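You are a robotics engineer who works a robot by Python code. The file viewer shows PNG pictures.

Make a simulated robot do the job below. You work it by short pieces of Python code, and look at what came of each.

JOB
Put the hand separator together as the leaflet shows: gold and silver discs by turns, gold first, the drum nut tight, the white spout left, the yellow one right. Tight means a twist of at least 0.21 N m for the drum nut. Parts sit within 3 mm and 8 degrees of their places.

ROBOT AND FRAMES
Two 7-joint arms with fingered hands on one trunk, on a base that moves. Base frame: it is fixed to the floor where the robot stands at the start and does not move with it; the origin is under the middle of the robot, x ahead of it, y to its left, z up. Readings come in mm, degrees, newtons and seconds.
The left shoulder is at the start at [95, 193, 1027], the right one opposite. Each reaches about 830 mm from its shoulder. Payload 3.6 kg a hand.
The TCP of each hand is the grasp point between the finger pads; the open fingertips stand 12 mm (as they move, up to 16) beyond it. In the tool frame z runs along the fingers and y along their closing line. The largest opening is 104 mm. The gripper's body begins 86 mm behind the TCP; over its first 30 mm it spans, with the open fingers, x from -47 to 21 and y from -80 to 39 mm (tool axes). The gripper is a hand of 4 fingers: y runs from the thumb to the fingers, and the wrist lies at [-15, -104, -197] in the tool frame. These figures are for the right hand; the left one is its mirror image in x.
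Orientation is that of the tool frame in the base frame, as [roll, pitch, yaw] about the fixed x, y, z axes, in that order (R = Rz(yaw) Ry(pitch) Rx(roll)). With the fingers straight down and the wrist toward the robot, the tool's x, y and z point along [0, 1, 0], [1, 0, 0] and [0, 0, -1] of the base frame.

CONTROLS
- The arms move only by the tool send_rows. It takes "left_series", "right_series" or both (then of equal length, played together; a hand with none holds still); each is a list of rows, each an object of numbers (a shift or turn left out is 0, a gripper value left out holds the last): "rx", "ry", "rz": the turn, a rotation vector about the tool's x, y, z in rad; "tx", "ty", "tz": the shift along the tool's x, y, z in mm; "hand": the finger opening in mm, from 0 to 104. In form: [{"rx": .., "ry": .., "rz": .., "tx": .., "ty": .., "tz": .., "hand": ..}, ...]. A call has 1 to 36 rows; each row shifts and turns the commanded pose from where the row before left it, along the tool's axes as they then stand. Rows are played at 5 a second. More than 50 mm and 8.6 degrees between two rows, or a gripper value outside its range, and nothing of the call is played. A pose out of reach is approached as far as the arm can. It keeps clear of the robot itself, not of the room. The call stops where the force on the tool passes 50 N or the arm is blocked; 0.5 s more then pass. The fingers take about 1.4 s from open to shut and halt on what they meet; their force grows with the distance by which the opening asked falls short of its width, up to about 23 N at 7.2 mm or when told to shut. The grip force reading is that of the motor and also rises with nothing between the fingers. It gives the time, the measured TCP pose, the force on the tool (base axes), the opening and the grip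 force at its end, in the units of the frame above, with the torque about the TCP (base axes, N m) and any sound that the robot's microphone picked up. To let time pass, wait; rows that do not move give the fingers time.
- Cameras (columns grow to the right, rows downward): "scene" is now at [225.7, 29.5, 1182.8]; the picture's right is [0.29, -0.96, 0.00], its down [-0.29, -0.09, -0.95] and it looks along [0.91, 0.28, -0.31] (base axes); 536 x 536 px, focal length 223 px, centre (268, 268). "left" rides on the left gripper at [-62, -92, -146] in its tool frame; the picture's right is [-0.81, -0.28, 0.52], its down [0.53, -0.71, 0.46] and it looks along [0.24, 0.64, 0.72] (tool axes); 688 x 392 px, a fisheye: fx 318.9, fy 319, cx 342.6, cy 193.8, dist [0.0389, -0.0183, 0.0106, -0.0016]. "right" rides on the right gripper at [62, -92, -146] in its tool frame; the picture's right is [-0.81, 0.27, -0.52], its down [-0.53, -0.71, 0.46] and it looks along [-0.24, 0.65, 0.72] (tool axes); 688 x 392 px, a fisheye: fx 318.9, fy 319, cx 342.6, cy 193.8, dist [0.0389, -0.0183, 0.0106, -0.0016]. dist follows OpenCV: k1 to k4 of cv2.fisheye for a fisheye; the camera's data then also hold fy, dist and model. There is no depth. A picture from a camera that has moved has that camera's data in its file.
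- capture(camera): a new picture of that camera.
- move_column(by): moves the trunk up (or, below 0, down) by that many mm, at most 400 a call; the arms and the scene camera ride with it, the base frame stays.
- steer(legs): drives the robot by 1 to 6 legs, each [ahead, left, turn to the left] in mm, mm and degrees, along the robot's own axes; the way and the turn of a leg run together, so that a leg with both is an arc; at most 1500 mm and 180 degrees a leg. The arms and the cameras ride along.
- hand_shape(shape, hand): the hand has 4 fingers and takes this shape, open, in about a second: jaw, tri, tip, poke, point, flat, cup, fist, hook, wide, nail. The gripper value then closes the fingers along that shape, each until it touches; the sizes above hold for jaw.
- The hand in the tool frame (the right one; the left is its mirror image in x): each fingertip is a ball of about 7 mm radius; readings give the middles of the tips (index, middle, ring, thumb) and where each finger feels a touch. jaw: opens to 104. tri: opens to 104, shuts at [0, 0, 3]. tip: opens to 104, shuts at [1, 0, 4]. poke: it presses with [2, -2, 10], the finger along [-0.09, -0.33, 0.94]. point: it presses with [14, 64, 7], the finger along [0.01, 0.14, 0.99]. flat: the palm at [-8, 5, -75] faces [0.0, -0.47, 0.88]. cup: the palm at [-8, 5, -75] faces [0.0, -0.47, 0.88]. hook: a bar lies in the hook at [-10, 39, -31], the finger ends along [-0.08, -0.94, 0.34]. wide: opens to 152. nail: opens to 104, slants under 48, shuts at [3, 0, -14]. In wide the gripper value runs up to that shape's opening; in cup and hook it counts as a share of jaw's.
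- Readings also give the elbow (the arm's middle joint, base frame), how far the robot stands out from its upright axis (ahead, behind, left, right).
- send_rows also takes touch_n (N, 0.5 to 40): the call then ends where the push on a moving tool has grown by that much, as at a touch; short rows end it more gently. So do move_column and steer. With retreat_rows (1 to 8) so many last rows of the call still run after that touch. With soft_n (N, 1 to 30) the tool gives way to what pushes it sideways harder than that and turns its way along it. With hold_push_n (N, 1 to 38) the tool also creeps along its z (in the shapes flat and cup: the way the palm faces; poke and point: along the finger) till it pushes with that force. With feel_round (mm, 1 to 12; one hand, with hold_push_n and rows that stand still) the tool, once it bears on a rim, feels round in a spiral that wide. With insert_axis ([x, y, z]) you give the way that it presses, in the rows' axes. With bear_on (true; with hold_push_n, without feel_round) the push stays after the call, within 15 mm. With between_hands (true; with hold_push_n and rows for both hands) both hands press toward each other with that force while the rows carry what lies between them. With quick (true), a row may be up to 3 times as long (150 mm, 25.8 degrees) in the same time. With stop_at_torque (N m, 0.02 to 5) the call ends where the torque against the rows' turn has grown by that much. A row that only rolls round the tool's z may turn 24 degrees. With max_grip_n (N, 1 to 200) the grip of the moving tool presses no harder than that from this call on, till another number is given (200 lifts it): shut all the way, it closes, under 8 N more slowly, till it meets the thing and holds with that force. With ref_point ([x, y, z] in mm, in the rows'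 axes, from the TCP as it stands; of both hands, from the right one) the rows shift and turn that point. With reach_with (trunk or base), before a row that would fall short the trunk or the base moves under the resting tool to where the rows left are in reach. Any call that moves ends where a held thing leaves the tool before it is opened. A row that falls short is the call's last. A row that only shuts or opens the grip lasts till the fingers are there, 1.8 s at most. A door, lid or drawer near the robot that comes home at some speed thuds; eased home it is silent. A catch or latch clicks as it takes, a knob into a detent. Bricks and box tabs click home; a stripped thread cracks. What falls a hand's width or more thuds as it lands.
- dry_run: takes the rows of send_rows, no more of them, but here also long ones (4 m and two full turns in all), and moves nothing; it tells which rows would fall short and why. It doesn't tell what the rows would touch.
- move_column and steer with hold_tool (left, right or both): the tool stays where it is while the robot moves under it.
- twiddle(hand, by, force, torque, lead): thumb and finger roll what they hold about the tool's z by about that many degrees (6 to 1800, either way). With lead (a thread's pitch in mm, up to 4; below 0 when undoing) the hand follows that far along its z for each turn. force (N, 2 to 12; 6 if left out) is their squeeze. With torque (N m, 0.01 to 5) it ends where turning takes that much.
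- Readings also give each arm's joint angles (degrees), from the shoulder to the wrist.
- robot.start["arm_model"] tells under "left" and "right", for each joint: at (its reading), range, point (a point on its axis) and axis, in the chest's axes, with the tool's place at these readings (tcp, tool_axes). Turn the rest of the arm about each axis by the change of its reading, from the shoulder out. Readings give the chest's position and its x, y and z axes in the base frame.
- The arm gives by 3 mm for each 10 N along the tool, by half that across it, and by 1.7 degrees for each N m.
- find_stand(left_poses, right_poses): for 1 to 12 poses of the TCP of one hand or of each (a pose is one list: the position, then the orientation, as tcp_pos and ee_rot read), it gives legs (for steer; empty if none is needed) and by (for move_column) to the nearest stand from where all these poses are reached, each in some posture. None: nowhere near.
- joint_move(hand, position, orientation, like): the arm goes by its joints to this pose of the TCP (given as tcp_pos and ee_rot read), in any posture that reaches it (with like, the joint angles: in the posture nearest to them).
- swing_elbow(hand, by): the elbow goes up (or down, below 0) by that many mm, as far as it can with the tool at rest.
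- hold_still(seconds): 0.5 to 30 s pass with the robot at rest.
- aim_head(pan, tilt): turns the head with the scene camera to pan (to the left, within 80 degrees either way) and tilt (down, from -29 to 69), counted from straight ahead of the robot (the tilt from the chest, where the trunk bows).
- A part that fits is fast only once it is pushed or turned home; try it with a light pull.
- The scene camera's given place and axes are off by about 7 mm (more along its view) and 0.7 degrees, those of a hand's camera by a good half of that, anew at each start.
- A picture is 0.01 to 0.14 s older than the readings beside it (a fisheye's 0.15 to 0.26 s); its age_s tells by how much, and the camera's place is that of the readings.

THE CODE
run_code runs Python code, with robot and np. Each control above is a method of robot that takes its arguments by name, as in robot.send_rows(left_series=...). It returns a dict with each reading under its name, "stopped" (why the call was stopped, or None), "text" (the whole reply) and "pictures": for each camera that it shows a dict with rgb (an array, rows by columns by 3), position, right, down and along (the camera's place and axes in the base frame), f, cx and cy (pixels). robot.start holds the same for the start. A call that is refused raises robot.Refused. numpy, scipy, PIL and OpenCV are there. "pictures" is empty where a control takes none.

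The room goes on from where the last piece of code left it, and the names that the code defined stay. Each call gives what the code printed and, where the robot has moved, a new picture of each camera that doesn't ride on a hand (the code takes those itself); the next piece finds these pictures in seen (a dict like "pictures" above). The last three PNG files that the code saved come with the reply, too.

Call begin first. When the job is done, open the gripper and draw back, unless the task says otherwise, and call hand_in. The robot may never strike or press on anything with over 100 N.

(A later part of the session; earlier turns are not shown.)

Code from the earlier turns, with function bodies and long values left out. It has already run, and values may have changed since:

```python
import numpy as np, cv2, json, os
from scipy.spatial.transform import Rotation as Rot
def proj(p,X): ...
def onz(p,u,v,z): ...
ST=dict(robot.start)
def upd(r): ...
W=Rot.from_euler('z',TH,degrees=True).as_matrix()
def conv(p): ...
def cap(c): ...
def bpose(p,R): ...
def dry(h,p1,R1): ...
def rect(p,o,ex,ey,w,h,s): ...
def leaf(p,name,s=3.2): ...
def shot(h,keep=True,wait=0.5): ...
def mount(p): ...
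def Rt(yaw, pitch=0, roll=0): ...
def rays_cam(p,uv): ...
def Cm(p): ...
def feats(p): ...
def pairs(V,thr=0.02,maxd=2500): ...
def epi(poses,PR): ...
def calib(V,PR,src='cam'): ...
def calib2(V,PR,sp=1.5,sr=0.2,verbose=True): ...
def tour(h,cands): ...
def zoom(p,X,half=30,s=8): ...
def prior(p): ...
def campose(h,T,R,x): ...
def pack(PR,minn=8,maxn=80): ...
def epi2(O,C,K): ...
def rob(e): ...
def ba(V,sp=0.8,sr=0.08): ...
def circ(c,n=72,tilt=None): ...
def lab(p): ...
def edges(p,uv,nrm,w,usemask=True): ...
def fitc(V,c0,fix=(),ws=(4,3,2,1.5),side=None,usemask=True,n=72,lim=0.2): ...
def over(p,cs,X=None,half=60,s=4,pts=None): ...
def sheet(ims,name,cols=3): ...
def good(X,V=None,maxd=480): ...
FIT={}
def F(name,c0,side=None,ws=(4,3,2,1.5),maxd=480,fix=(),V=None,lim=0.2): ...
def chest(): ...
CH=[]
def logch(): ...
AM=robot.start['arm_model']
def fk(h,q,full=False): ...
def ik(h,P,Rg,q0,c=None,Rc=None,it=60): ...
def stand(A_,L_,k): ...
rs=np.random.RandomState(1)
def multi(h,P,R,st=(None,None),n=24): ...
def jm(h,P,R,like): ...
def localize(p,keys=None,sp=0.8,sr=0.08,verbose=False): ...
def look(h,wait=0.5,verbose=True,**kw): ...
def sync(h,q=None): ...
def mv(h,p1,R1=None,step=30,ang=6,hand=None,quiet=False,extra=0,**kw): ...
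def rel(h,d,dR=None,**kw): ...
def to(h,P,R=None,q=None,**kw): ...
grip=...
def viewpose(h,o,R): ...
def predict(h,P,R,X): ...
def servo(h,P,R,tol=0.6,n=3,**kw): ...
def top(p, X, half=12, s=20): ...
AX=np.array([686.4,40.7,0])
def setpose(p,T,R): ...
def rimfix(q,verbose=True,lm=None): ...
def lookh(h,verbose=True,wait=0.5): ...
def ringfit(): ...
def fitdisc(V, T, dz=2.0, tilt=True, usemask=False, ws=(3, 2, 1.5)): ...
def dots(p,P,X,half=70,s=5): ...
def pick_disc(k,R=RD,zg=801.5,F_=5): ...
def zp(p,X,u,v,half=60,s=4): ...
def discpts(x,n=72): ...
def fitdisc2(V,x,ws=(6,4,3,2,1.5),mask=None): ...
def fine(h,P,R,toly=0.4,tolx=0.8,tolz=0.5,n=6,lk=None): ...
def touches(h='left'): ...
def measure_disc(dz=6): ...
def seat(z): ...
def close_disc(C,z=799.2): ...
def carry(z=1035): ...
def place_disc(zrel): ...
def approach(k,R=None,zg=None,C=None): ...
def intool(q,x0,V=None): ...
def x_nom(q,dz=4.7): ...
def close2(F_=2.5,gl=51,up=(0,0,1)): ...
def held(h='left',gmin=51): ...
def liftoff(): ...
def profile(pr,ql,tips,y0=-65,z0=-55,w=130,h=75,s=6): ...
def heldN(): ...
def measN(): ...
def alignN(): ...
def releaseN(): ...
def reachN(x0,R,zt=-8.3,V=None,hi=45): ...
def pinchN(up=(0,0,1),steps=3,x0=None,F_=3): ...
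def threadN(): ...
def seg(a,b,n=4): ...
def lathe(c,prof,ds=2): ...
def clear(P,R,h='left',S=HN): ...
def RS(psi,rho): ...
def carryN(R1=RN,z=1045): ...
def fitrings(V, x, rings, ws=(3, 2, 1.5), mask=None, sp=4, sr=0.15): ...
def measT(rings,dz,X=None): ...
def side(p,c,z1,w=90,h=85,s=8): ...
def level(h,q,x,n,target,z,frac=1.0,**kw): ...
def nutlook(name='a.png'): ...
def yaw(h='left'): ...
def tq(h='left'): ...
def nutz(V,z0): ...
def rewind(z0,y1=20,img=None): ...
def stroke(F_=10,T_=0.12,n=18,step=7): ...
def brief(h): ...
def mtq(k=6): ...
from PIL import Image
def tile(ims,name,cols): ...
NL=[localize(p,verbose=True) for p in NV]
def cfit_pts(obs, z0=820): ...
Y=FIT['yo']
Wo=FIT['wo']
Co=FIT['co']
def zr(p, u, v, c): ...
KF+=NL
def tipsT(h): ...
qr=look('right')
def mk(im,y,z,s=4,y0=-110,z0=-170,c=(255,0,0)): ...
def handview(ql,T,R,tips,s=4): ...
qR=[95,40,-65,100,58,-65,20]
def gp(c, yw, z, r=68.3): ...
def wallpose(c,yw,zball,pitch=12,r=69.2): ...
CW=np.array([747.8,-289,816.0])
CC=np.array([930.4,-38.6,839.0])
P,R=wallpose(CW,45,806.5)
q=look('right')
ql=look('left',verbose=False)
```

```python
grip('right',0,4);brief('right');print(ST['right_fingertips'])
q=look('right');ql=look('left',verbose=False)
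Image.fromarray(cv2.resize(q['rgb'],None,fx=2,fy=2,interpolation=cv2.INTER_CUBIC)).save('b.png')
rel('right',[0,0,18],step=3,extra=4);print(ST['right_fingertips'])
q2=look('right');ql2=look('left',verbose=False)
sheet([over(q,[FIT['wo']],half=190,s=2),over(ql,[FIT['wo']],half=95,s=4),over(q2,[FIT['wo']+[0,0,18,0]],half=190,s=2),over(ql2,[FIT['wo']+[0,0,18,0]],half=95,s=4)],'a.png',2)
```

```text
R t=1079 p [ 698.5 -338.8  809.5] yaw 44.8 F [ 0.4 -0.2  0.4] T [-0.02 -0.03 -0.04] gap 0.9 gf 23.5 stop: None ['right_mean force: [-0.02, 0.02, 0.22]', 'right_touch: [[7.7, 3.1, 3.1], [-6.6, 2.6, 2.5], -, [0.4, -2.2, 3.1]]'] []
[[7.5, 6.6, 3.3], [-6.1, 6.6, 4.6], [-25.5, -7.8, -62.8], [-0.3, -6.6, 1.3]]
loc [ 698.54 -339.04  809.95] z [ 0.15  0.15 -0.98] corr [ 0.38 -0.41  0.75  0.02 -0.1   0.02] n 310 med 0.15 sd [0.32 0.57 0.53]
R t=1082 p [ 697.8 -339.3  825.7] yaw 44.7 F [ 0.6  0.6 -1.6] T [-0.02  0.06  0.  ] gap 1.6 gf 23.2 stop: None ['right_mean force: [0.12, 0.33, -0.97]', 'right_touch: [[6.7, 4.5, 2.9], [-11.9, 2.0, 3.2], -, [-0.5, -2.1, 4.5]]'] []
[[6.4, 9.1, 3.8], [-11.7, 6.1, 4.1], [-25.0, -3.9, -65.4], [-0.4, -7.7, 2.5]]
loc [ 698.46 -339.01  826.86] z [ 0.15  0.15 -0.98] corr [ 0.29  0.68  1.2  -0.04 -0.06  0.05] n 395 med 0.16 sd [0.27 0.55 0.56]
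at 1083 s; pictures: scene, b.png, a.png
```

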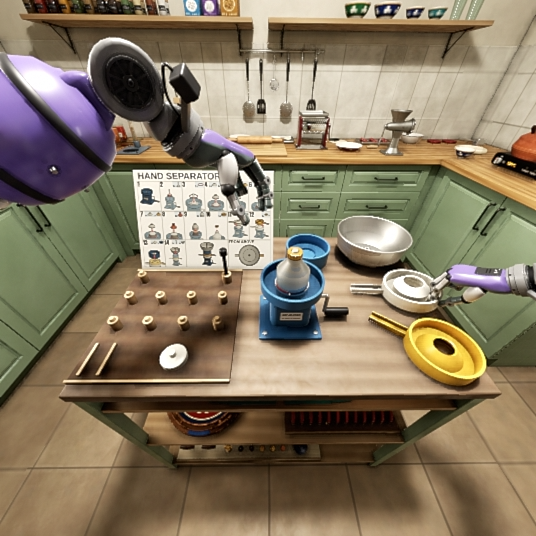

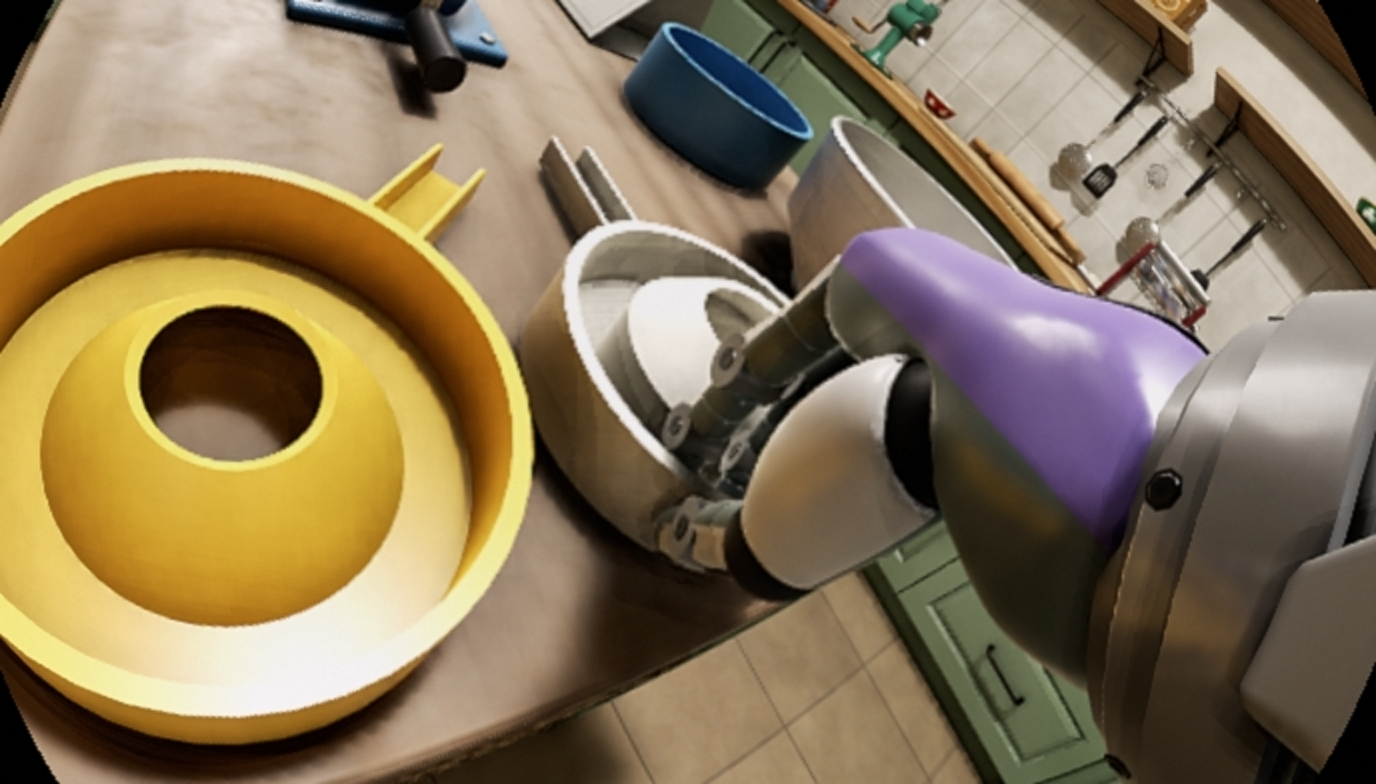

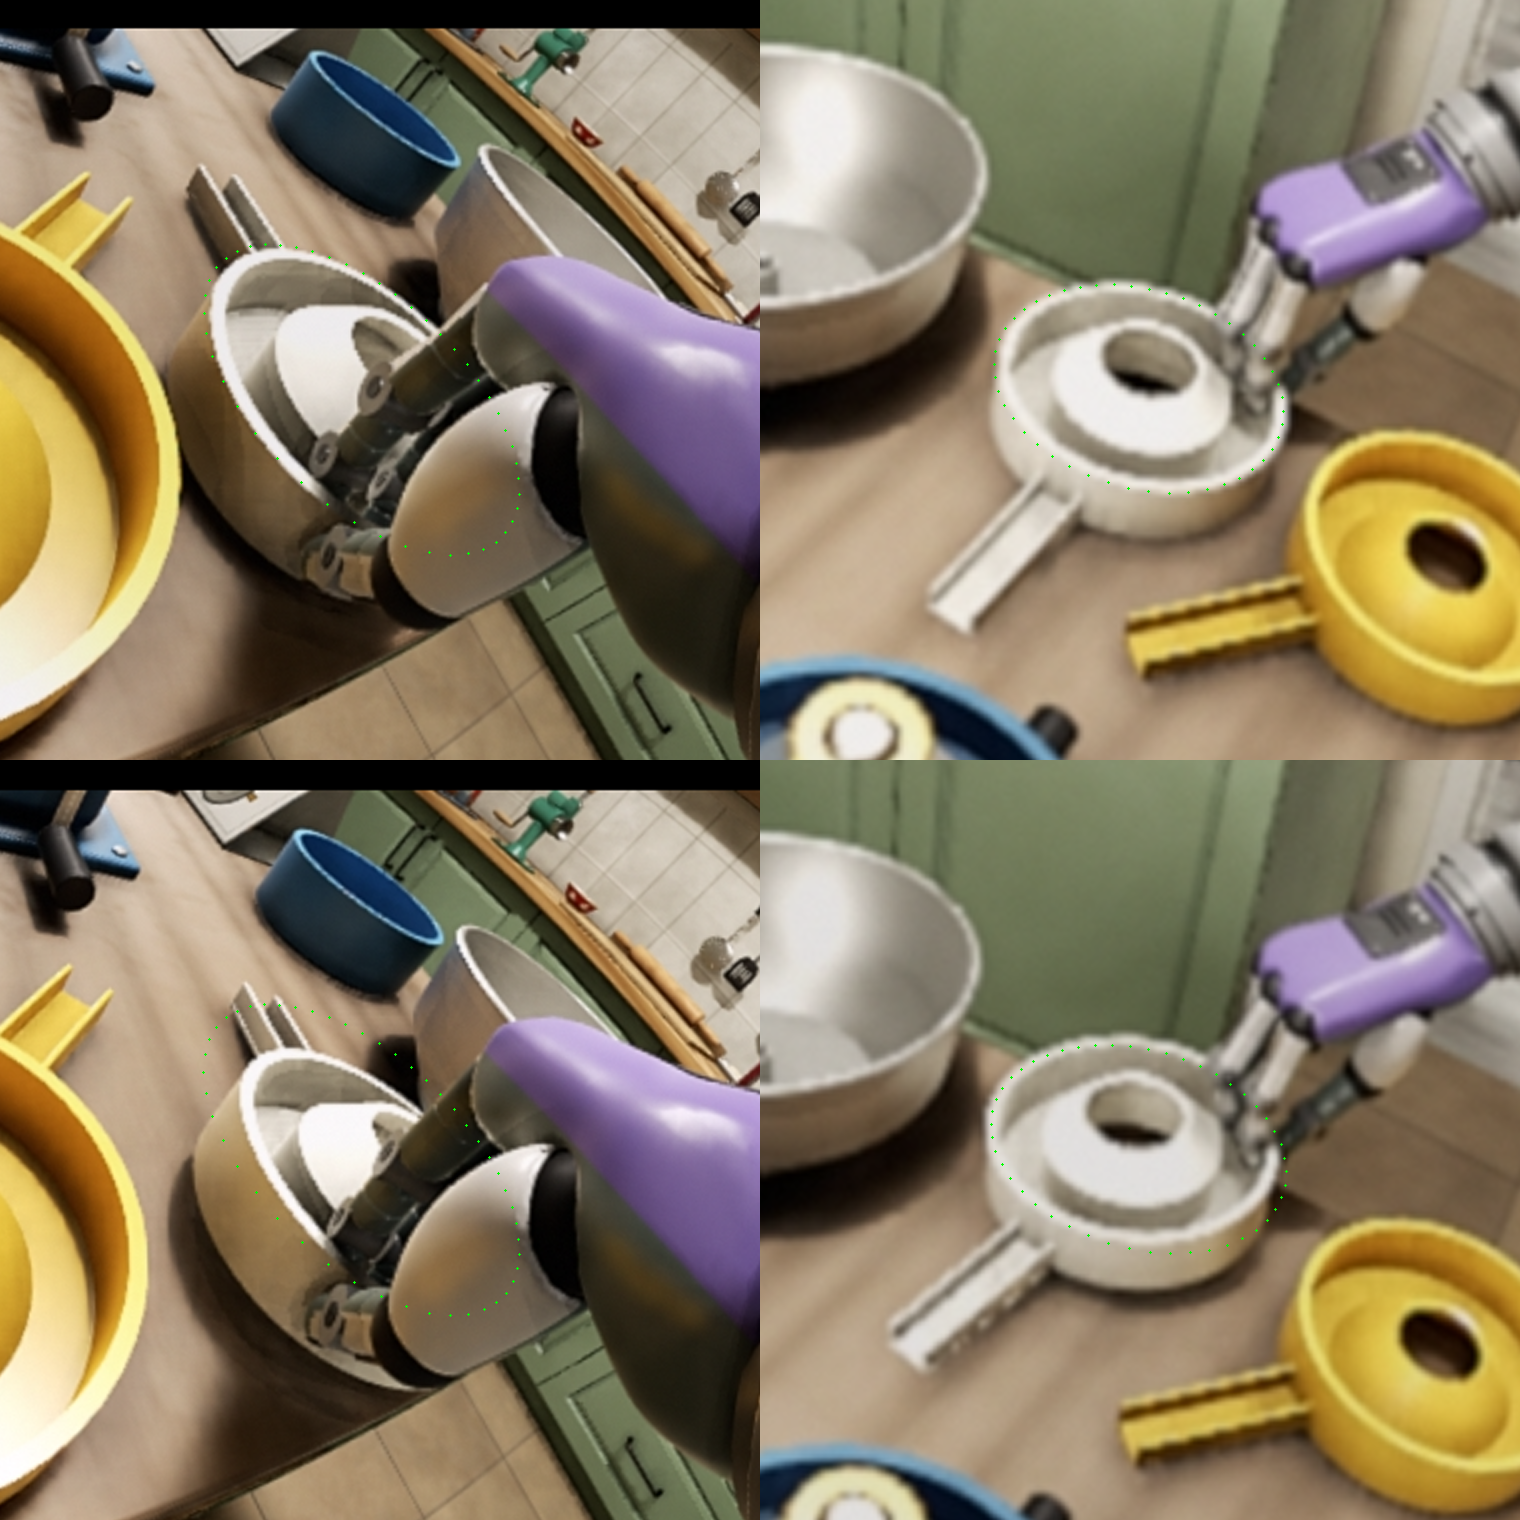

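```python
def polymask(pts,s=2):
    m=np.full((392,688),255,np.uint8);cv2.fillPoly(m,[np.round(np.array(pts)/s).astype(np.int32)],0);return m
maskRT=polymask([(645,530),(680,490),(652,440),(660,400),(700,375),(706,335),(785,288),(830,245),(870,218),(960,230),(1376,280),(1376,784),(930,784),(930,545),(790,610),(655,575)])
maskLT=maskRT[:,::-1].copy()
RW=[(0,71.2,None),(0,65.7,None),(11.5,23.5,None),(-3,44.8,'near'),(-31,71,'near')]
def drawpts(p,X,c,half,s):
    im=zoom(p,c,half,s).copy();u,v=proj(p,c)[0]
    for q in proj(p,X): cv2.circle(im,(int(round((q[0]-u+half)*s)),int(round((q[1]-v+half)*s))),1,(0,255,0),-1)
    return im
def multifit(V,x0,rings,mask,spread=(5,5,5,.08,.08),n=12,ws=(8,5,3,2,1.5)):
    best=None
    for i in range(n):
        x=np.array(x0,float)+(rs.randn(5)*spread if i else 0)
        x,nn,X=fitrings(V,x,rings,ws=ws,mask=mask,sp=20,sr=.5)
        sc=ringscore(V,x,rings,mask)
        if best is None or sc>best[0]: best=(sc,x,nn,X)
    return best
def ringscore(V,x,rings,mask):
    t=np.linspace(0,2*np.pi,72,endpoint=False);M=Rot.from_rotvec([x[3],x[4],0]).as_matrix();u=np.cos(t)[:,None]*M[:,0]+np.sin(t)[:,None]*M[:,1];sc=0
    for p in V:
        for h,r,rule in rings:
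            X=x[:3]+h*M[:,2]+r*u;uv=proj(p,X);tg=np.roll(uv,-1,0)-np.roll(uv,1,0);nr=np.stack([tg[:,1],-tg[:,0]],1);nr/=np.linalg.norm(nr,axis=1)[:,None]
            m=mask.get(p['hand']) if mask else None
            e,ok=edges(p,uv,nr,2,m is None)
            if m is not None: ok&=m[np.clip(uv[:,1].astype(int),0,391),np.clip(uv[:,0].astype(int),0,687)]>0
            tc=p['position']-X
            if rule=='far': ok&=(u*tc).sum(1)<0
            elif rule=='near': ok&=(u*tc).sum(1)>0
            sc+=np.exp(-(((uv-e)*nr).sum(1)[ok]/0.6)**2).sum()
    return sc
MK={'right':maskRT}
sc,x,n,X=multifit([q2,ql2],[752,-296,828,0,0],RW,MK)
print(sc,x.round(2),n.round(3),'tilt',np.degrees(np.arccos(n[2])))
sheet([drawpts(q2,X,x[:3],190,2),drawpts(ql2,X,x[:3],95,4)],'a.png',2)
upd(robot.hold_still(seconds=3));brief('right');print(ST['right_fingertips'])
q3=look('right');ql3=look('left',verbose=False)
x3,n3,X3=fitrings([q3,ql3],x,RW,mask=MK);print(x3.round(2),n3.round(3))
```

```text
182.43556179721065 [ 755.47 -297.92  829.26   -0.08    0.07] [0.07 0.08 0.99] tilt 5.978168006365602
R t=1086 p [ 698.  -339.   825.7] yaw 44.7 F [-0.3  0.3 -0.6] T [-0.03  0.05 -0.01] gap 1.7 gf 23.0 stop: None ['right_mean force: [-0.23, -0.02, -0.74]', 'right_touch: [[8.4, -3.7, -0.7], [-13.4, 3.8, 3.0], -, [-7.5, -3.9, 2.7]]'] []
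[[10.4, 0.9, 0.5], [-11.2, 8.2, 3.7], [-25.0, -3.9, -65.4], [-10.3, -6.7, 0.9]]
loc [ 698.62 -339.49  826.59] z [ 0.15  0.15 -0.98] corr [ 0.34  0.19  0.74  0.01 -0.04  0.03] n 372 med 0.16 sd [0.31 0.51 0.65]
[ 755.56 -299.63  828.44   -0.06    0.09] [0.09 0.06 0.99]
at 1087 s; pictures: scene, a.png
```

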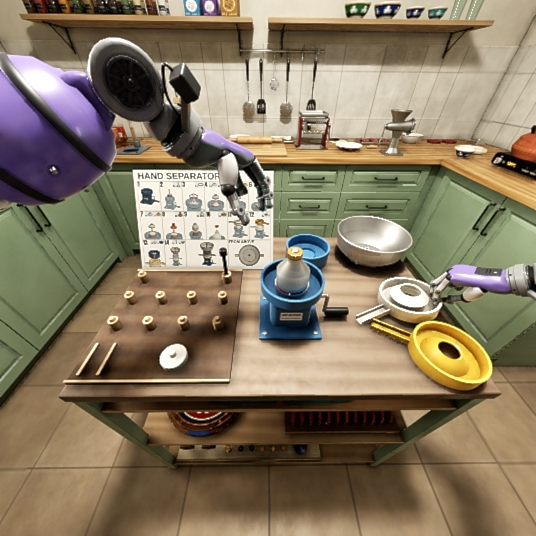

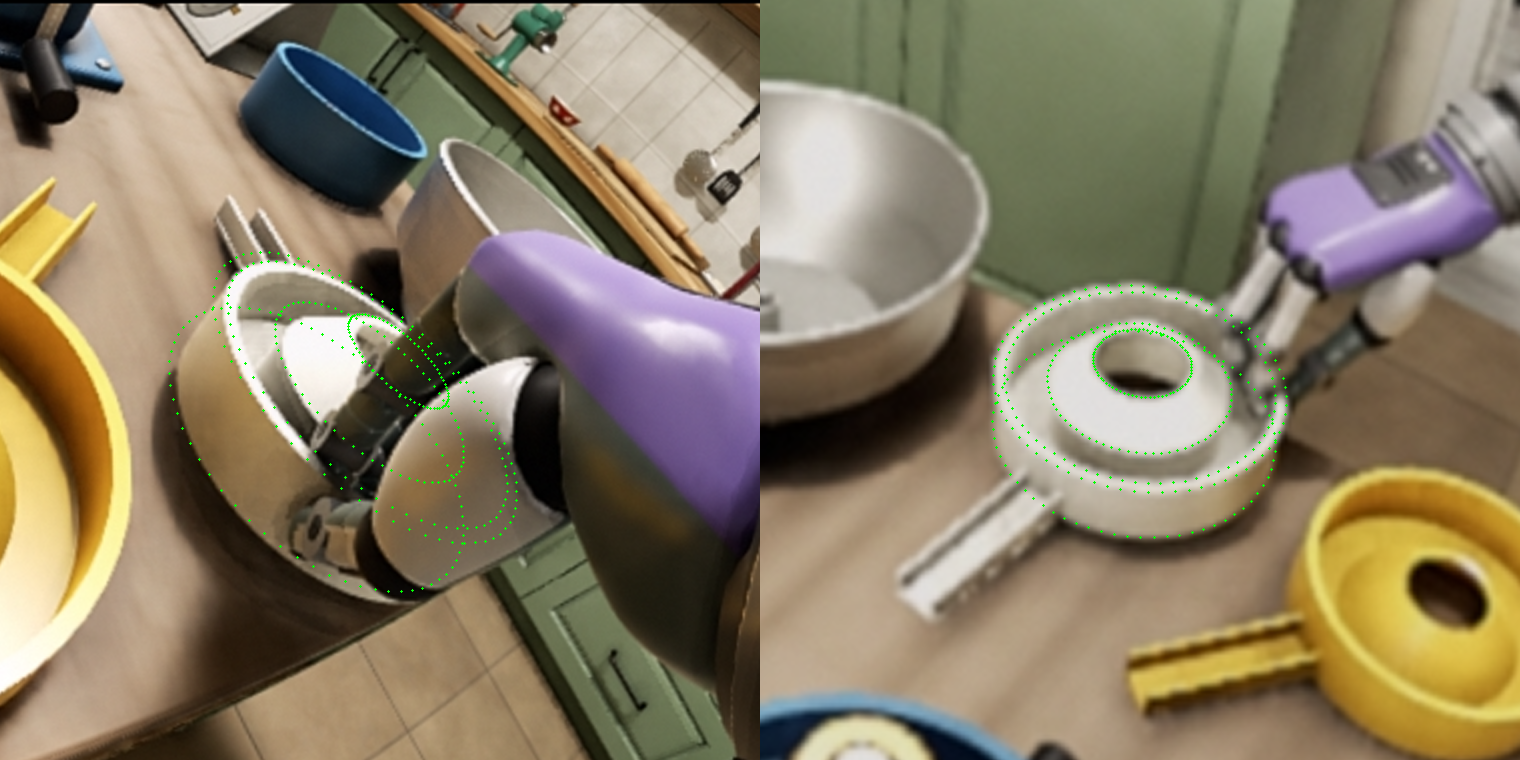

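```python
sheet([over(q3,[FIT['wo'],FIT['yo']],half=190,s=2),over(ql3,[FIT['wo'],FIT['yo']],half=127,s=3)[:760,:760]],'a.png',2)
```

```text
at 1087 s; pictures: a.png
```

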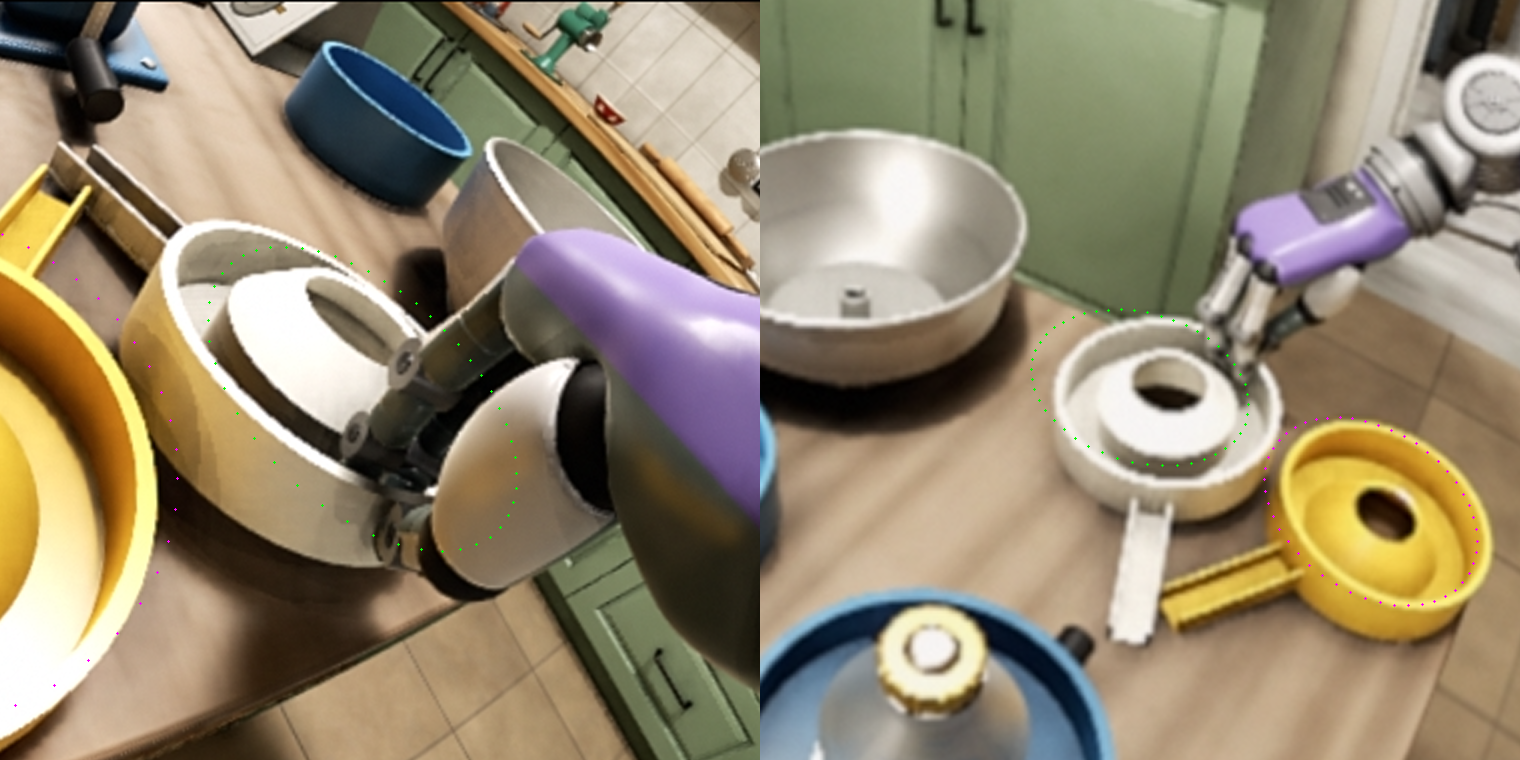

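```python
rel('right',[0,0,-16],step=3,touch_n=3);print(ST['right_fingertips'])
grip('right',10,4,max_grip_n=8);brief('right');print(ST['right_fingertips'])
q=look('right');ql=look('left',verbose=False)
sheet([over(q,[FIT['wo'],FIT['yo']],half=190,s=2),over(ql,[FIT['wo'],FIT['yo']],half=127,s=3)[:760,:760]],'a.png',2)
```

```text
R t=1089 p [ 698.2 -339.7  812.8] yaw 44.8 F [-0.2  0.4 -0.5] T [-0.02 -0.02 -0.01] gap 0.0 gf 23.4 stop: None ['right_touch: [[8.6, -0.8, 1.0], [-9.2, 4.3, 3.4], -, [-4.9, -1.0, 1.2]]'] []
[[8.4, 4.0, 2.2], [-8.0, 7.0, 4.1], [-25.0, -3.9, -65.4], [-5.9, -4.9, 0.5]]
R t=1091 p [ 698.3 -339.8  813.2] yaw 44.9 F [-0.1 -1.   0.4] T [ 0.04  0.04 -0.01] gap 10.7 gf 0.1 stop: None ['right_mean force: [-0.13, 0.05, 0.0]'] []
[[9.2, 12.0, 4.3], [-8.9, 11.9, 3.8], [-24.7, -6.1, -54.5], [0.3, -13.2, 2.7]]
loc [ 697.89 -340.32  812.97] z [ 0.15  0.15 -0.98] corr [ 0.15 -0.53 -0.05  0.02 -0.02  0.02] n 336 med 0.17 sd [0.42 0.29 0.64]
at 1092 s; pictures: scene, a.png
```

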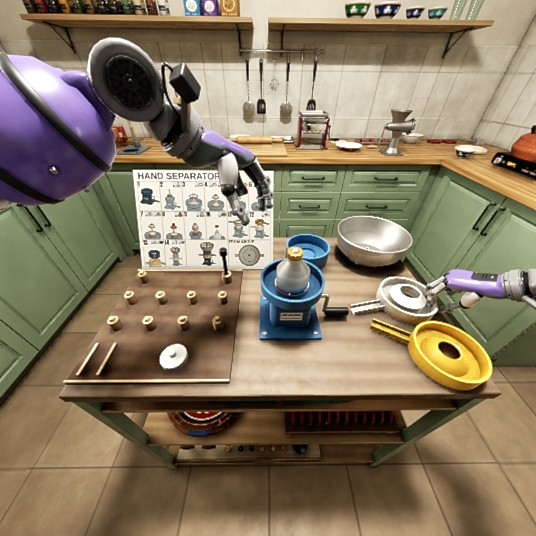

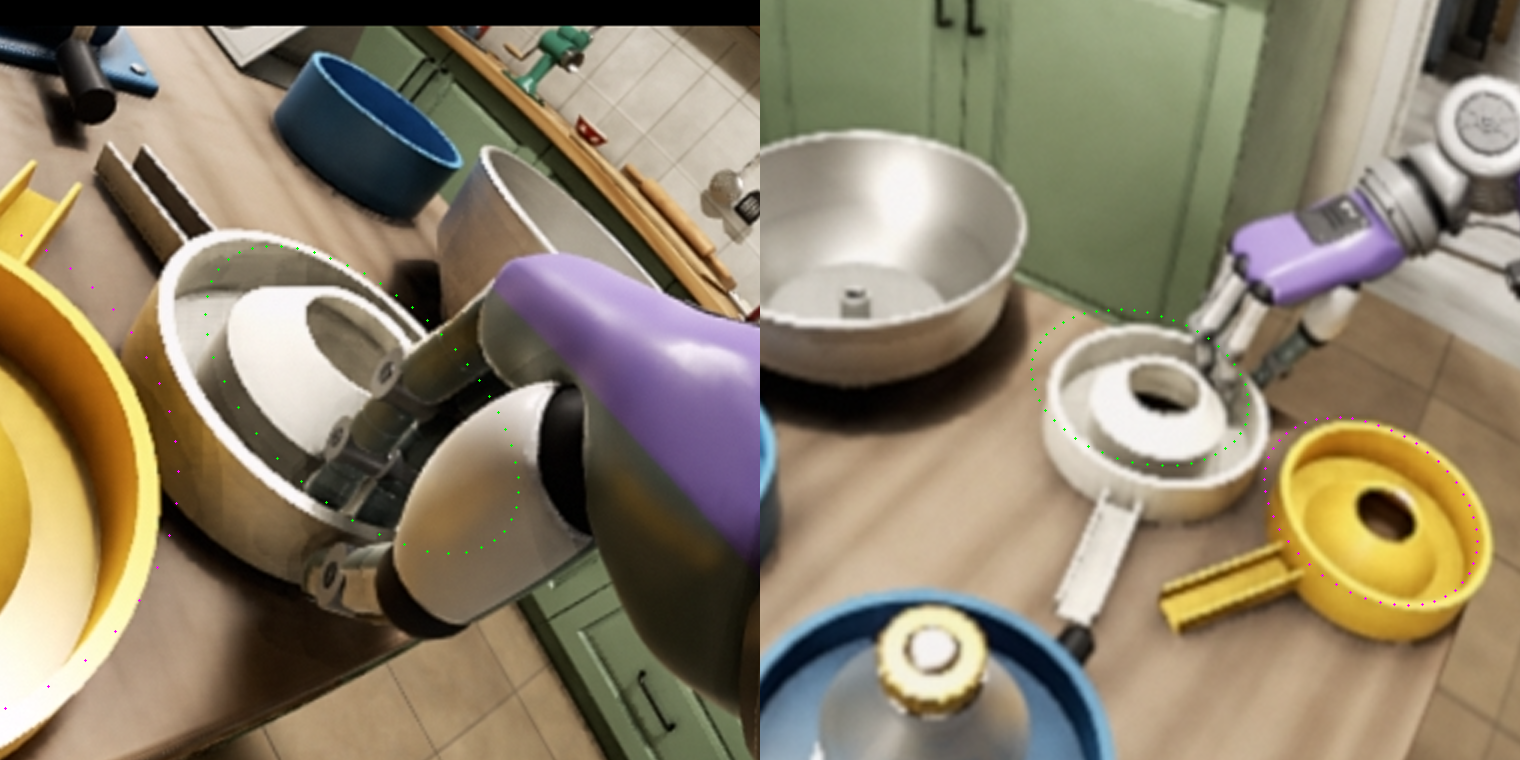

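```python
to('right',q['tcp']+[0,0,30],q=q,step=5,touch_n=4)
rel('right',[0,0,110])
qL=qR
c0,Rc0=chest();print(c0,Rc0.round(2),[(k,v[1].round(0)) for k,v in (CH.items() if isinstance(CH,dict) else enumerate(CH))], ST['robot x, y, heading'])
def duo(c,psi,zf,pitch=18,r=69.2):
    # zf: height of the finger balls; returns {hand:(P,R)}
    out={}
    for h,yw in(('right',90+psi),('left',-90+psi)):
        R=Rt(yw,pitch);zm=zf-10*np.sin(np.radians(pitch))
        out[h]=(gp(c,yw,zm,r)-3.5*R[:,2],R)
    return out
def standat(A_,L_,hd,dz=0):
    b=W.T@np.array([*ST['robot x, y, heading'][:2],0]);h0=ST['robot x, y, heading'][2]-16.5
    c,Rc=chest();Rz=Rot.from_euler('z',hd-h0,degrees=True).as_matrix()
    return np.array([A_,L_,dz])+Rz@(c-b),Rz@Rc
seeds={'right':[[80,55,-30,80,85,-75,-40],qR],'left':[[80,55,-30,80,85,-75,-40],qL]}
def marg(D,st):
    return [round(max(ik(h,*D[h],s,*st,it=50)[1] for s in seeds[h])) for h in('left','right')]
for A_ in [130,190]:
  for dL in [-160,0,160]:
    st=standat(A_,0,0)
    for nm,c,z in[('tab',[740,dL],807),('tabY',[580,dL],807),('ax',[686,dL],940),('axhi',[686,dL],1040)]:
        print(A_,dL,nm,[(psi,*marg(duo(c,psi,z),st)) for psi in(-40,-20,0,20,40)])
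```

```text
R t=1093 p [ 699.1 -340.9  841.3] yaw 44.9 F [-0.7  1.1  0.5] T [-0.04  0.    0.04] gap 10.7 gf 0.1 stop: None [] []
R t=1094 p [ 697.  -340.2  949.9] yaw 44.9 F [-0.4  1.2  0.6] T [ 0.02 -0.01  0.02] gap 10.7 gf 0.1 stop: None [] []
[ 191.86   98.78 1132.1 ] [[ 0.85  0.01  0.52]
 [-0.01  1.   -0.01]
 [-0.52 -0.    0.85]] [(0, array([  80.,    0., 1037.])), (1, array([  63.,    1., 1131.])), (2, array([  39.,    1., 1234.])), (3, array([  62.,    0., 1131.]))] [97.1, 131.4, 15.8]
130 -160 tab [(-40, -1, 50), (-20, -1, 50), (0, 27, 10), (20, 41, -1), (40, 43, -1)]
130 -160 tabY [(-40, 22, 18), (-20, 40, 35), (0, 45, 40), (20, 28, 23), (40, 19, 11)]
130 -160 ax [(-40, -1, 30), (-20, 24, 48), (0, 40, 25), (20, 45, 4), (40, 31, -1)]
130 -160 axhi [(-40, -1, 31), (-20, 22, 39), (0, 39, 19), (20, 46, -1), (40, 33, -1)]
130 0 tab [(-40, -1, 43), (-20, -1, 60), (0, 40, 40), (20, 60, -1), (40, 43, -1)]
130 0 tabY [(-40, 20, 9), (-20, 37, 23), (0, 41, 41), (20, 23, 37), (40, 9, 20)]
130 0 ax [(-40, -1, 22), (-20, 20, 40), (0, 40, 40), (20, 40, 20), (40, 22, -1)]
130 0 axhi [(-40, -1, 23), (-20, 15, 41), (0, 34, 33), (20, 41, 15), (40, 23, -1)]
130 160 tab [(-40, -1, 43), (-20, -1, 41), (0, 15, 28), (20, 51, -1), (40, 50, -1)]
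130 160 tabY [(-40, 11, 19), (-20, 23, 28), (0, 41, 45), (20, 34, 40), (40, 17, 22)]
130 160 ax [(-40, -1, 31), (-20, 5, 45), (0, 26, 41), (20, 48, 24), (40, 29, -1)]
130 160 axhi [(-40, -1, 32), (-20, -1, 46), (0, 20, 39), (20, 39, 22), (40, 31, -1)]
190 -160 tab [(-40, -1, 36), (-20, 9, 48), (0, 39, 32), (20, 48, -1), (40, 38, -1)]
190 -160 tabY [(-40, 33, 9), (-20, 46, 24), (0, 32, 40), (20, 17, 30), (40, 10, 16)]
190 -160 ax [(-40, -1, 17), (-20, 36, 36), (0, 47, 32), (20, 30, 14), (40, 19, -1)]
190 -160 axhi [(-40, -1, 19), (-20, 31, 38), (0, 45, 24), (20, 32, 10), (40, 20, -1)]
190 0 tab [(-40, -1, 29), (-20, 24, 46), (0, 48, 47), (20, 46, 24), (40, 29, -1)]
190 0 tabY [(-40, 26, -1), (-20, 44, 11), (0, 27, 27), (20, 11, 44), (40, -1, 26)]
190 0 ax [(-40, 11, 9), (-20, 27, 25), (0, 45, 45), (20, 25, 27), (40, 8, 11)]
190 0 axhi [(-40, 6, 10), (-20, 22, 27), (0, 38, 38), (20, 26, 22), (40, 10, 6)]
190 160 tab [(-40, -1, 37), (-20, -1, 48), (0, 32, 39), (20, 48, 11), (40, 36, -1)]
190 160 tabY [(-40, 16, 10), (-20, 30, 17), (0, 39, 32), (20, 23, 46), (40, 8, 33)]
190 160 ax [(-40, -1, 18), (-20, 14, 30), (0, 32, 47), (20, 36, 36), (40, 17, -1)]
190 160 axhi [(-40, -1, 20), (-20, 10, 32), (0, 24, 45), (20, 38, 31), (40, 19, -1)]
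at 1095 s; pictures: scene
```

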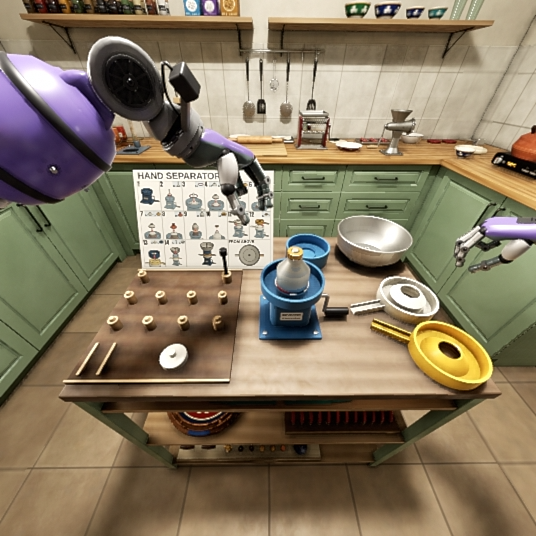

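```python
print(np.array(AM['left']['range']),np.array(AM['right']['range']))
def hand_sph(h,P,R):
    S=np.array([[-15,-104,-197,48],[-15,-85,-165,44],[-13,-65,-135,42],[-12,-30,-110,36],[-12,10,-90,34],[62,-92,-146,30],[45,-100,-175,30],[0,-25,-55,20],[0,35,-35,18],[-28,10,-45,18]],float)
    if h=='left': S[:,0]*=-1
    return np.c_[P+S[:,:3]@R.T,S[:,3]]
def arm_sph(h,P,R,el):
    S=hand_sph(h,P,R);w=S[0,:3]
    return np.vstack([S,[[*(w+(el-w)*t),48+17*min(1,t*1.6)] for t in np.linspace(0.12,1,8)]])
CYL={'hous':[(*AX[:2],71,781,919),(*AX[:2],35,900,950),(*AX[:2],17,900,994)],'crank':[(686,-45,14,781,885),(686,-80,14,781,840),(686,-120,14,781,830)],'cham':[(930.4,-38.6,71,781,839)],'bowl':[(951.4,-252.1,115,781,878)],'plug':[(814.2,215,11,781,904)],'table':[(800,0,1e4,700,782)]}
def clr(S,skip=()):
    out={}
    for k,cs in CYL.items():
        if k in skip: continue
        d=1e9
        for a,l,r,z0,z1 in cs:
            dr=np.maximum(np.hypot(S[:,0]-a,S[:,1]-l)-r,0);dz=np.maximum(np.maximum(S[:,2]-z1,z0-S[:,2]),0)
            d=min(d,(np.hypot(dr,dz)-S[:,3]).min())
        out[k]=d
    # leaflet plane (A=885,z=782)-(1035,1041), L 80..493
    n=np.array([-259,0,150.]);n/=np.linalg.norm(n);dn=(S[:,:3]-[885,0,782])@n;dl=np.maximum(np.maximum(80-S[:,1],S[:,1]-493),0);ds=np.maximum((S[:,:3]-[885,0,782])@[n[2],0,-n[0]]-300,0)
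    out['leaf']=(np.sqrt(np.maximum(dn,0)**2+dl**2+ds**2)-S[:,3]).min()
    return out
def evalD(D,st,skip=('table',)):
    o=[]
    for h in('left','right'):
        q,m,e=max((ik(h,*D[h],s,*st,it=50) for s in seeds[h]),key=lambda x:x[1])
        c=clr(arm_sph(h,*D[h],e),skip);k=min(c,key=c.get);o.append((round(m),k,round(c[k]),e.round(0).astype(int).tolist()))
    return o
q=look('right');ql=look('left',verbose=False)
sc,x,n,X=multifit([q,ql],[738,-277,816,0,0],RW,MK,spread=(4,4,0,0,0),n=5);print(sc,x.round(2))
CW=x[:3].copy()
for A_,L_,hd in[(190,-150,0),(190,-280,0),(190,-380,0),(220,-400,15)]:
    st=standat(A_,L_,hd)
    for pit in(5,18):
        for psi in(-10,35):
            print(A_,L_,hd,pit,psi,evalD(duo(CW,psi,807,pit),st))
sheet([drawpts(q,X,x[:3],190,2),drawpts(ql,X,x[:3],95,4)],'a.png',2)
```

```text
[[ -66.  170.]
 [ -23.  147.]
 [-147.  147.]
 [   2.  144.]
 [-164.  164.]
 [-115.  115.]
 [-172.  172.]] [[ -66.  170.]
 [ -23.  147.]
 [-147.  147.]
 [   2.  144.]
 [-164.  164.]
 [-115.  115.]
 [-172.  172.]]
loc [ 696.88 -339.31  949.78] z [ 0.15  0.14 -0.98] corr [ 0.17  1.08  0.52  0.01 -0.04  0.03] n 781 med 0.17 sd [0.17 0.29 0.31]
320.4214194708979 [ 731.01 -281.44  817.01   -0.01    0.  ]
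190 -150 0 5 -10 [(36, 'hous', -28, [553, 85, 998]), (48, 'bowl', 93, [442, -575, 1006])]
190 -150 0 5 35 [(41, 'hous', 13, [520, 148, 966]), (9, 'bowl', 41, [572, -387, 1057])]
190 -150 0 18 -10 [(37, 'hous', -47, [540, 95, 974]), (48, 'bowl', 99, [424, -576, 984])]
190 -150 0 18 35 [(36, 'hous', 6, [486, 176, 939]), (-1, 'bowl', 39, [560, -419, 1037])]
190 -280 0 5 -10 [(39, 'hous', -3, [526, 44, 998]), (53, 'bowl', 93, [487, -654, 990])]
190 -280 0 5 35 [(33, 'hous', 39, [463, 117, 984]), (18, 'bowl', 41, [572, -482, 1043])]
190 -280 0 18 -10 [(37, 'hous', -30, [515, 43, 977]), (54, 'bowl', 99, [461, -665, 968])]
190 -280 0 18 35 [(30, 'hous', 28, [428, 140, 976]), (-1, 'bowl', 39, [575, -450, 1059])]
190 -380 0 5 -10 [(33, 'hous', 26, [502, -12, 1007]), (50, 'bowl', 93, [523, -690, 983])]
190 -380 0 5 35 [(34, 'crank', 54, [412, 69, 1012]), (-1, 'bowl', 41, [564, -481, 1073])]
190 -380 0 18 -10 [(28, 'hous', -3, [500, -21, 990]), (54, 'bowl', 99, [497, -712, 959])]
190 -380 0 18 35 [(34, 'hous', 39, [381, 85, 1012]), (-1, 'bowl', 39, [568, -501, 1060])]
220 -400 15 5 -10 [(29, 'hous', 36, [495, -39, 1010]), (36, 'bowl', 93, [559, -712, 946])]
220 -400 15 5 35 [(40, 'crank', 54, [386, 23, 942]), (31, 'bowl', 41, [632, -616, 1006])]
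220 -400 15 18 -10 [(24, 'hous', 5, [499, -53, 1000]), (35, 'bowl', 99, [524, -734, 928])]
220 -400 15 18 35 [(39, 'hous', 39, [346, 26, 921]), (27, 'bowl', 39, [627, -608, 991])]
at 1096 s; pictures: scene, a.png
```

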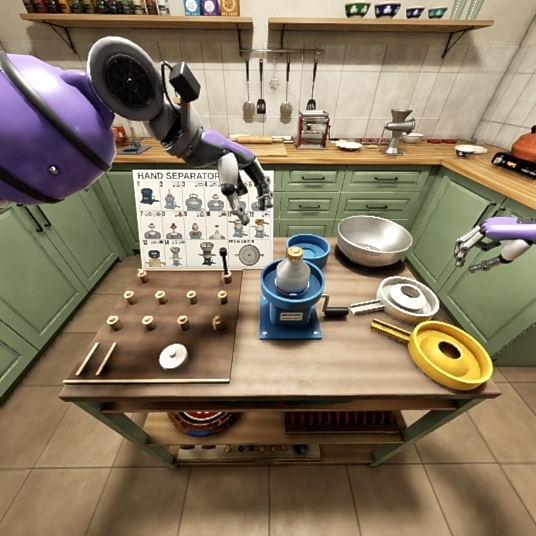

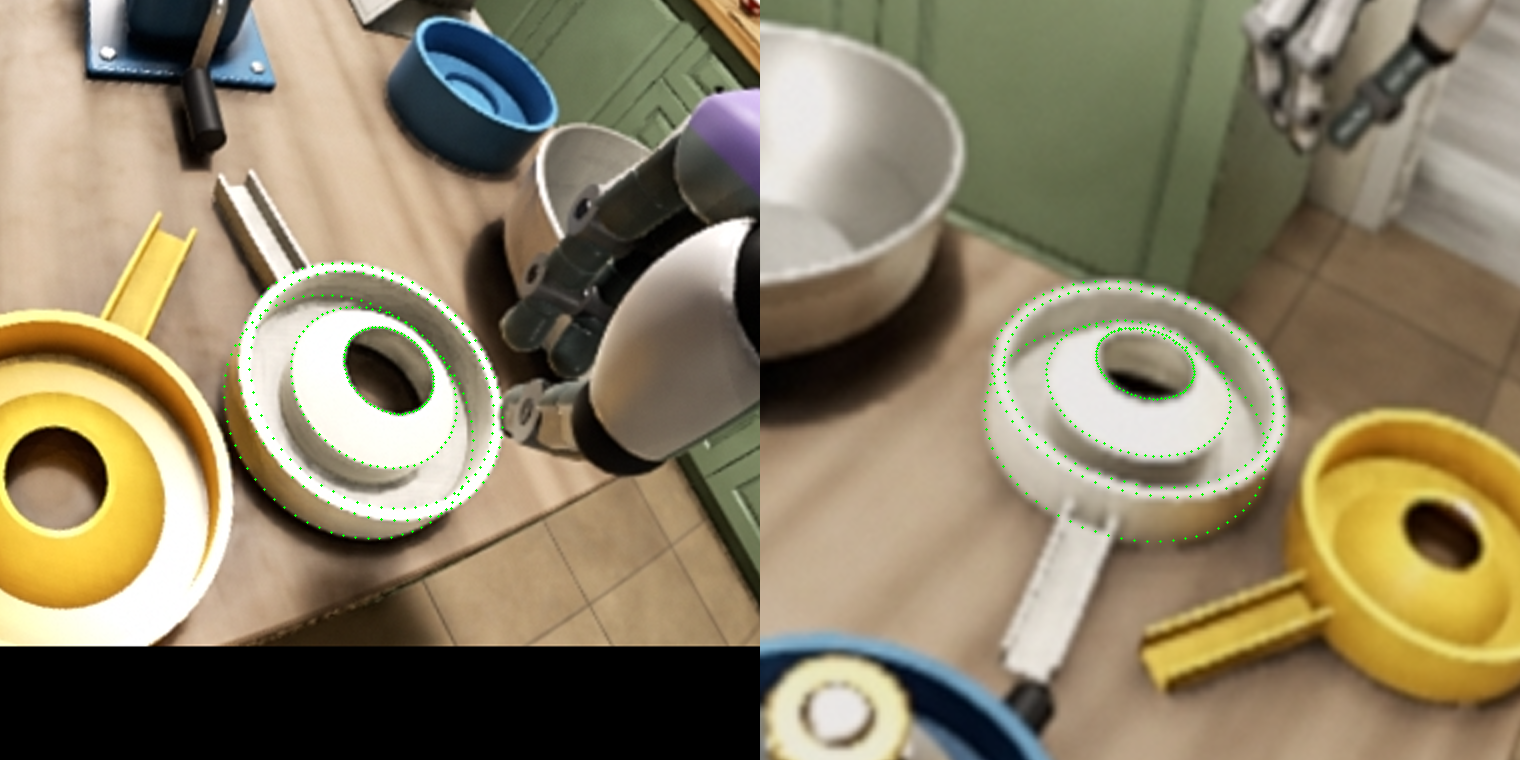

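```python
ps=conv(robot.capture(camera='scene')['pictures']['scene'])
print([onz(ps,u,v,0).round(0) for u,v in[(450,247),(490,268),(534,290),(100,255),(2,320)]])
def wallpose(c,yw,zf,pitch=30,r=68.5):
    R=Rt(yw,pitch);zm=zf-10*np.tan(np.radians(pitch));return gp(c,yw,zm,r)-3.5*R[:,2],R
def ev1(h,P,R,st):
    q,m,e=max((ik(h,P,R,s,*st,it=50) for s in seeds[h]),key=lambda x:x[1]);return round(m)
for A_,L_ in[(130,-50),(130,-150),(190,-100),(190,-200)]:
    st=standat(A_,L_,0);print(A_,L_)
    for nm,c,z in[('white',CW,808),('yellow',[575,-291],808),('cham',CC,825),('ax',AX,940),('axhi',AX,1050)]:
        print('  ',nm,[(yw,ev1('right',*wallpose(c,yw,z),st)) for yw in range(0,131,15)])
```

```text
[array([ 2101., -1705.,     0.]), array([ 1780., -1848.,     0.]), array([ 1513., -1984.,     0.]), array([2017., 1640.,    0.]), array([1284., 1890.,    0.])]
130 -50
   white [(0, 20), (15, 26), (30, 38), (45, 54), (60, 46), (75, 28), (90, -1), (105, -1), (120, -1)]
   yellow [(0, -1), (15, 5), (30, 15), (45, 28), (60, 42), (75, 37), (90, 26), (105, 11), (120, -1)]
   cham [(0, 31), (15, 38), (30, 44), (45, 38), (60, -1), (75, -1), (90, -1), (105, -1), (120, -1)]
   ax [(0, 16), (15, 15), (30, 13), (45, 18), (60, 29), (75, 44), (90, 50), (105, 30), (120, -1)]
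   axhi [(0, 12), (15, 14), (30, 12), (45, 17), (60, 28), (75, 43), (90, 44), (105, 26), (120, -1)]
130 -150
   white [(0, 20), (15, 21), (30, 29), (45, 42), (60, 59), (75, 44), (90, -1), (105, -1), (120, -1)]
   yellow [(0, -1), (15, -1), (30, 5), (45, 15), (60, 28), (75, 42), (90, 34), (105, 23), (120, 11)]
   cham [(0, 14), (15, 24), (30, 30), (45, 26), (60, -1), (75, -1), (90, -1), (105, -1), (120, -1)]
   ax [(0, 8), (15, 19), (30, 26), (45, 27), (60, 35), (75, 47), (90, 39), (105, 26), (120, -1)]
   axhi [(0, 12), (15, 15), (30, 25), (45, 26), (60, 34), (75, 45), (90, 38), (105, 25), (120, -1)]
190 -100
   white [(0, 9), (15, 13), (30, 22), (45, 35), (60, 51), (75, 38), (90, 23), (105, -1), (120, -1)]
   yellow [(0, -1), (15, -1), (30, 4), (45, 14), (60, 26), (75, 38), (90, 33), (105, 24), (120, 12)]
   cham [(0, 29), (15, 38), (30, 44), (45, 47), (60, 37), (75, -1), (90, -1), (105, -1), (120, -1)]
   ax [(0, 7), (15, 15), (30, 9), (45, 10), (60, 18), (75, 31), (90, 48), (105, 42), (120, 23)]
   axhi [(0, 12), (15, 14), (30, 8), (45, 9), (60, 17), (75, 30), (90, 47), (105, 38), (120, 20)]
190 -200
   white [(0, 12), (15, 11), (30, 16), (45, 26), (60, 40), (75, 50), (90, 37), (105, 16), (120, -1)]
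   yellow [(0, -1), (15, -1), (30, -1), (45, 3), (60, 13), (75, 25), (90, 38), (105, 36), (120, 22)]
   cham [(0, 12), (15, 22), (30, 29), (45, 34), (60, 25), (75, -1), (90, -1), (105, -1), (120, -1)]
   ax [(0, -1), (15, 11), (30, 23), (45, 23), (60, 28), (75, 39), (90, 38), (105, 29), (120, 6)]
   axhi [(0, -1), (15, 12), (30, 20), (45, 23), (60, 27), (75, 38), (90, 37), (105, 28), (120, 9)]
at 1096 s; pictures: none, as the robot has not moved
```

```python
def basepos(): 
    b=W.T@np.array([*ST['robot x, y, heading'][:2],0]);return b[0],b[1],ST['robot x, y, heading'][2]-16.5
def gobase(A_,L_,hd=0,**kw):
    a,l,h=basepos();d=Rot.from_euler('z',-h,degrees=True).apply([A_-a,L_-l,0])
    r=upd(robot.steer(legs=[[float(d[0]),float(d[1]),float(hd-h)]],**kw));sync('left');sync('right');print(np.round(basepos(),1),r['stopped'],chest()[0].round(0));return r
to('left',(660,400,1080),Rt(-30,0,-25))
to('right',(660,-230,1000),Rt(60,20))
gobase(150,-120)
brief('left');brief('right');print(ST['right_joint angles'],ST['left_joint angles'])
q=look('right');ql=look('left')
tile([ql['rgb'],q['rgb']],'a.png',2)
```

```text
L t=1098 p [ 659.9  403.3 1082.4] yaw -30.0 F [-0.5  0.9  0.6] T [-0.04  0.02  0.01] gap 49.0 gf 0.1 stop: None [] []
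R t=1099 p [ 661.8 -228.9 1003.3] yaw 60.0 F [-0.4 -0.3 -0.3] T [-0.01  0.02 -0.01] gap 10.7 gf 0.0 stop: None [] []
[ 149.1 -125.9   -0.2] None [ 212. -125. 1134.]
L t=1102 p [ 677.9  181.6 1082.8] yaw -29.6 F [ 0.3 -0.1 -0.2] T [ 0.02 -0.01 -0.01] gap 49.0 gf 0.1 stop: None [] []
R t=1102 p [ 685.1 -448.7 1003.7] yaw 60.4 F [ 0.2 -0.9  0.5] T [-0.   -0.01 -0.01] gap 10.7 gf 0.0 stop: None [] []
[74.1, 61.0, -14.3, 85.4, 109.0, -82.1, -48.6] [113.6, 66.3, -53.8, 81.2, 111.9, -86.0, -2.1]
loc [ 685.67 -449.2  1002.52] z [ 0.17  0.3  -0.94] corr [ 0.15 -0.36 -0.45 -0.04 -0.08 -0.  ] n 244 med 0.23 sd [0.4  0.5  0.27]
loc [ 678.81  182.67 1083.31] z [-0.21 -0.37 -0.91] corr [0.87 0.19 0.32 0.08 0.01 0.16] n 508 med 0.33 sd [0.17 0.19 0.23]
at 1103 s; pictures: scene, a.png
```

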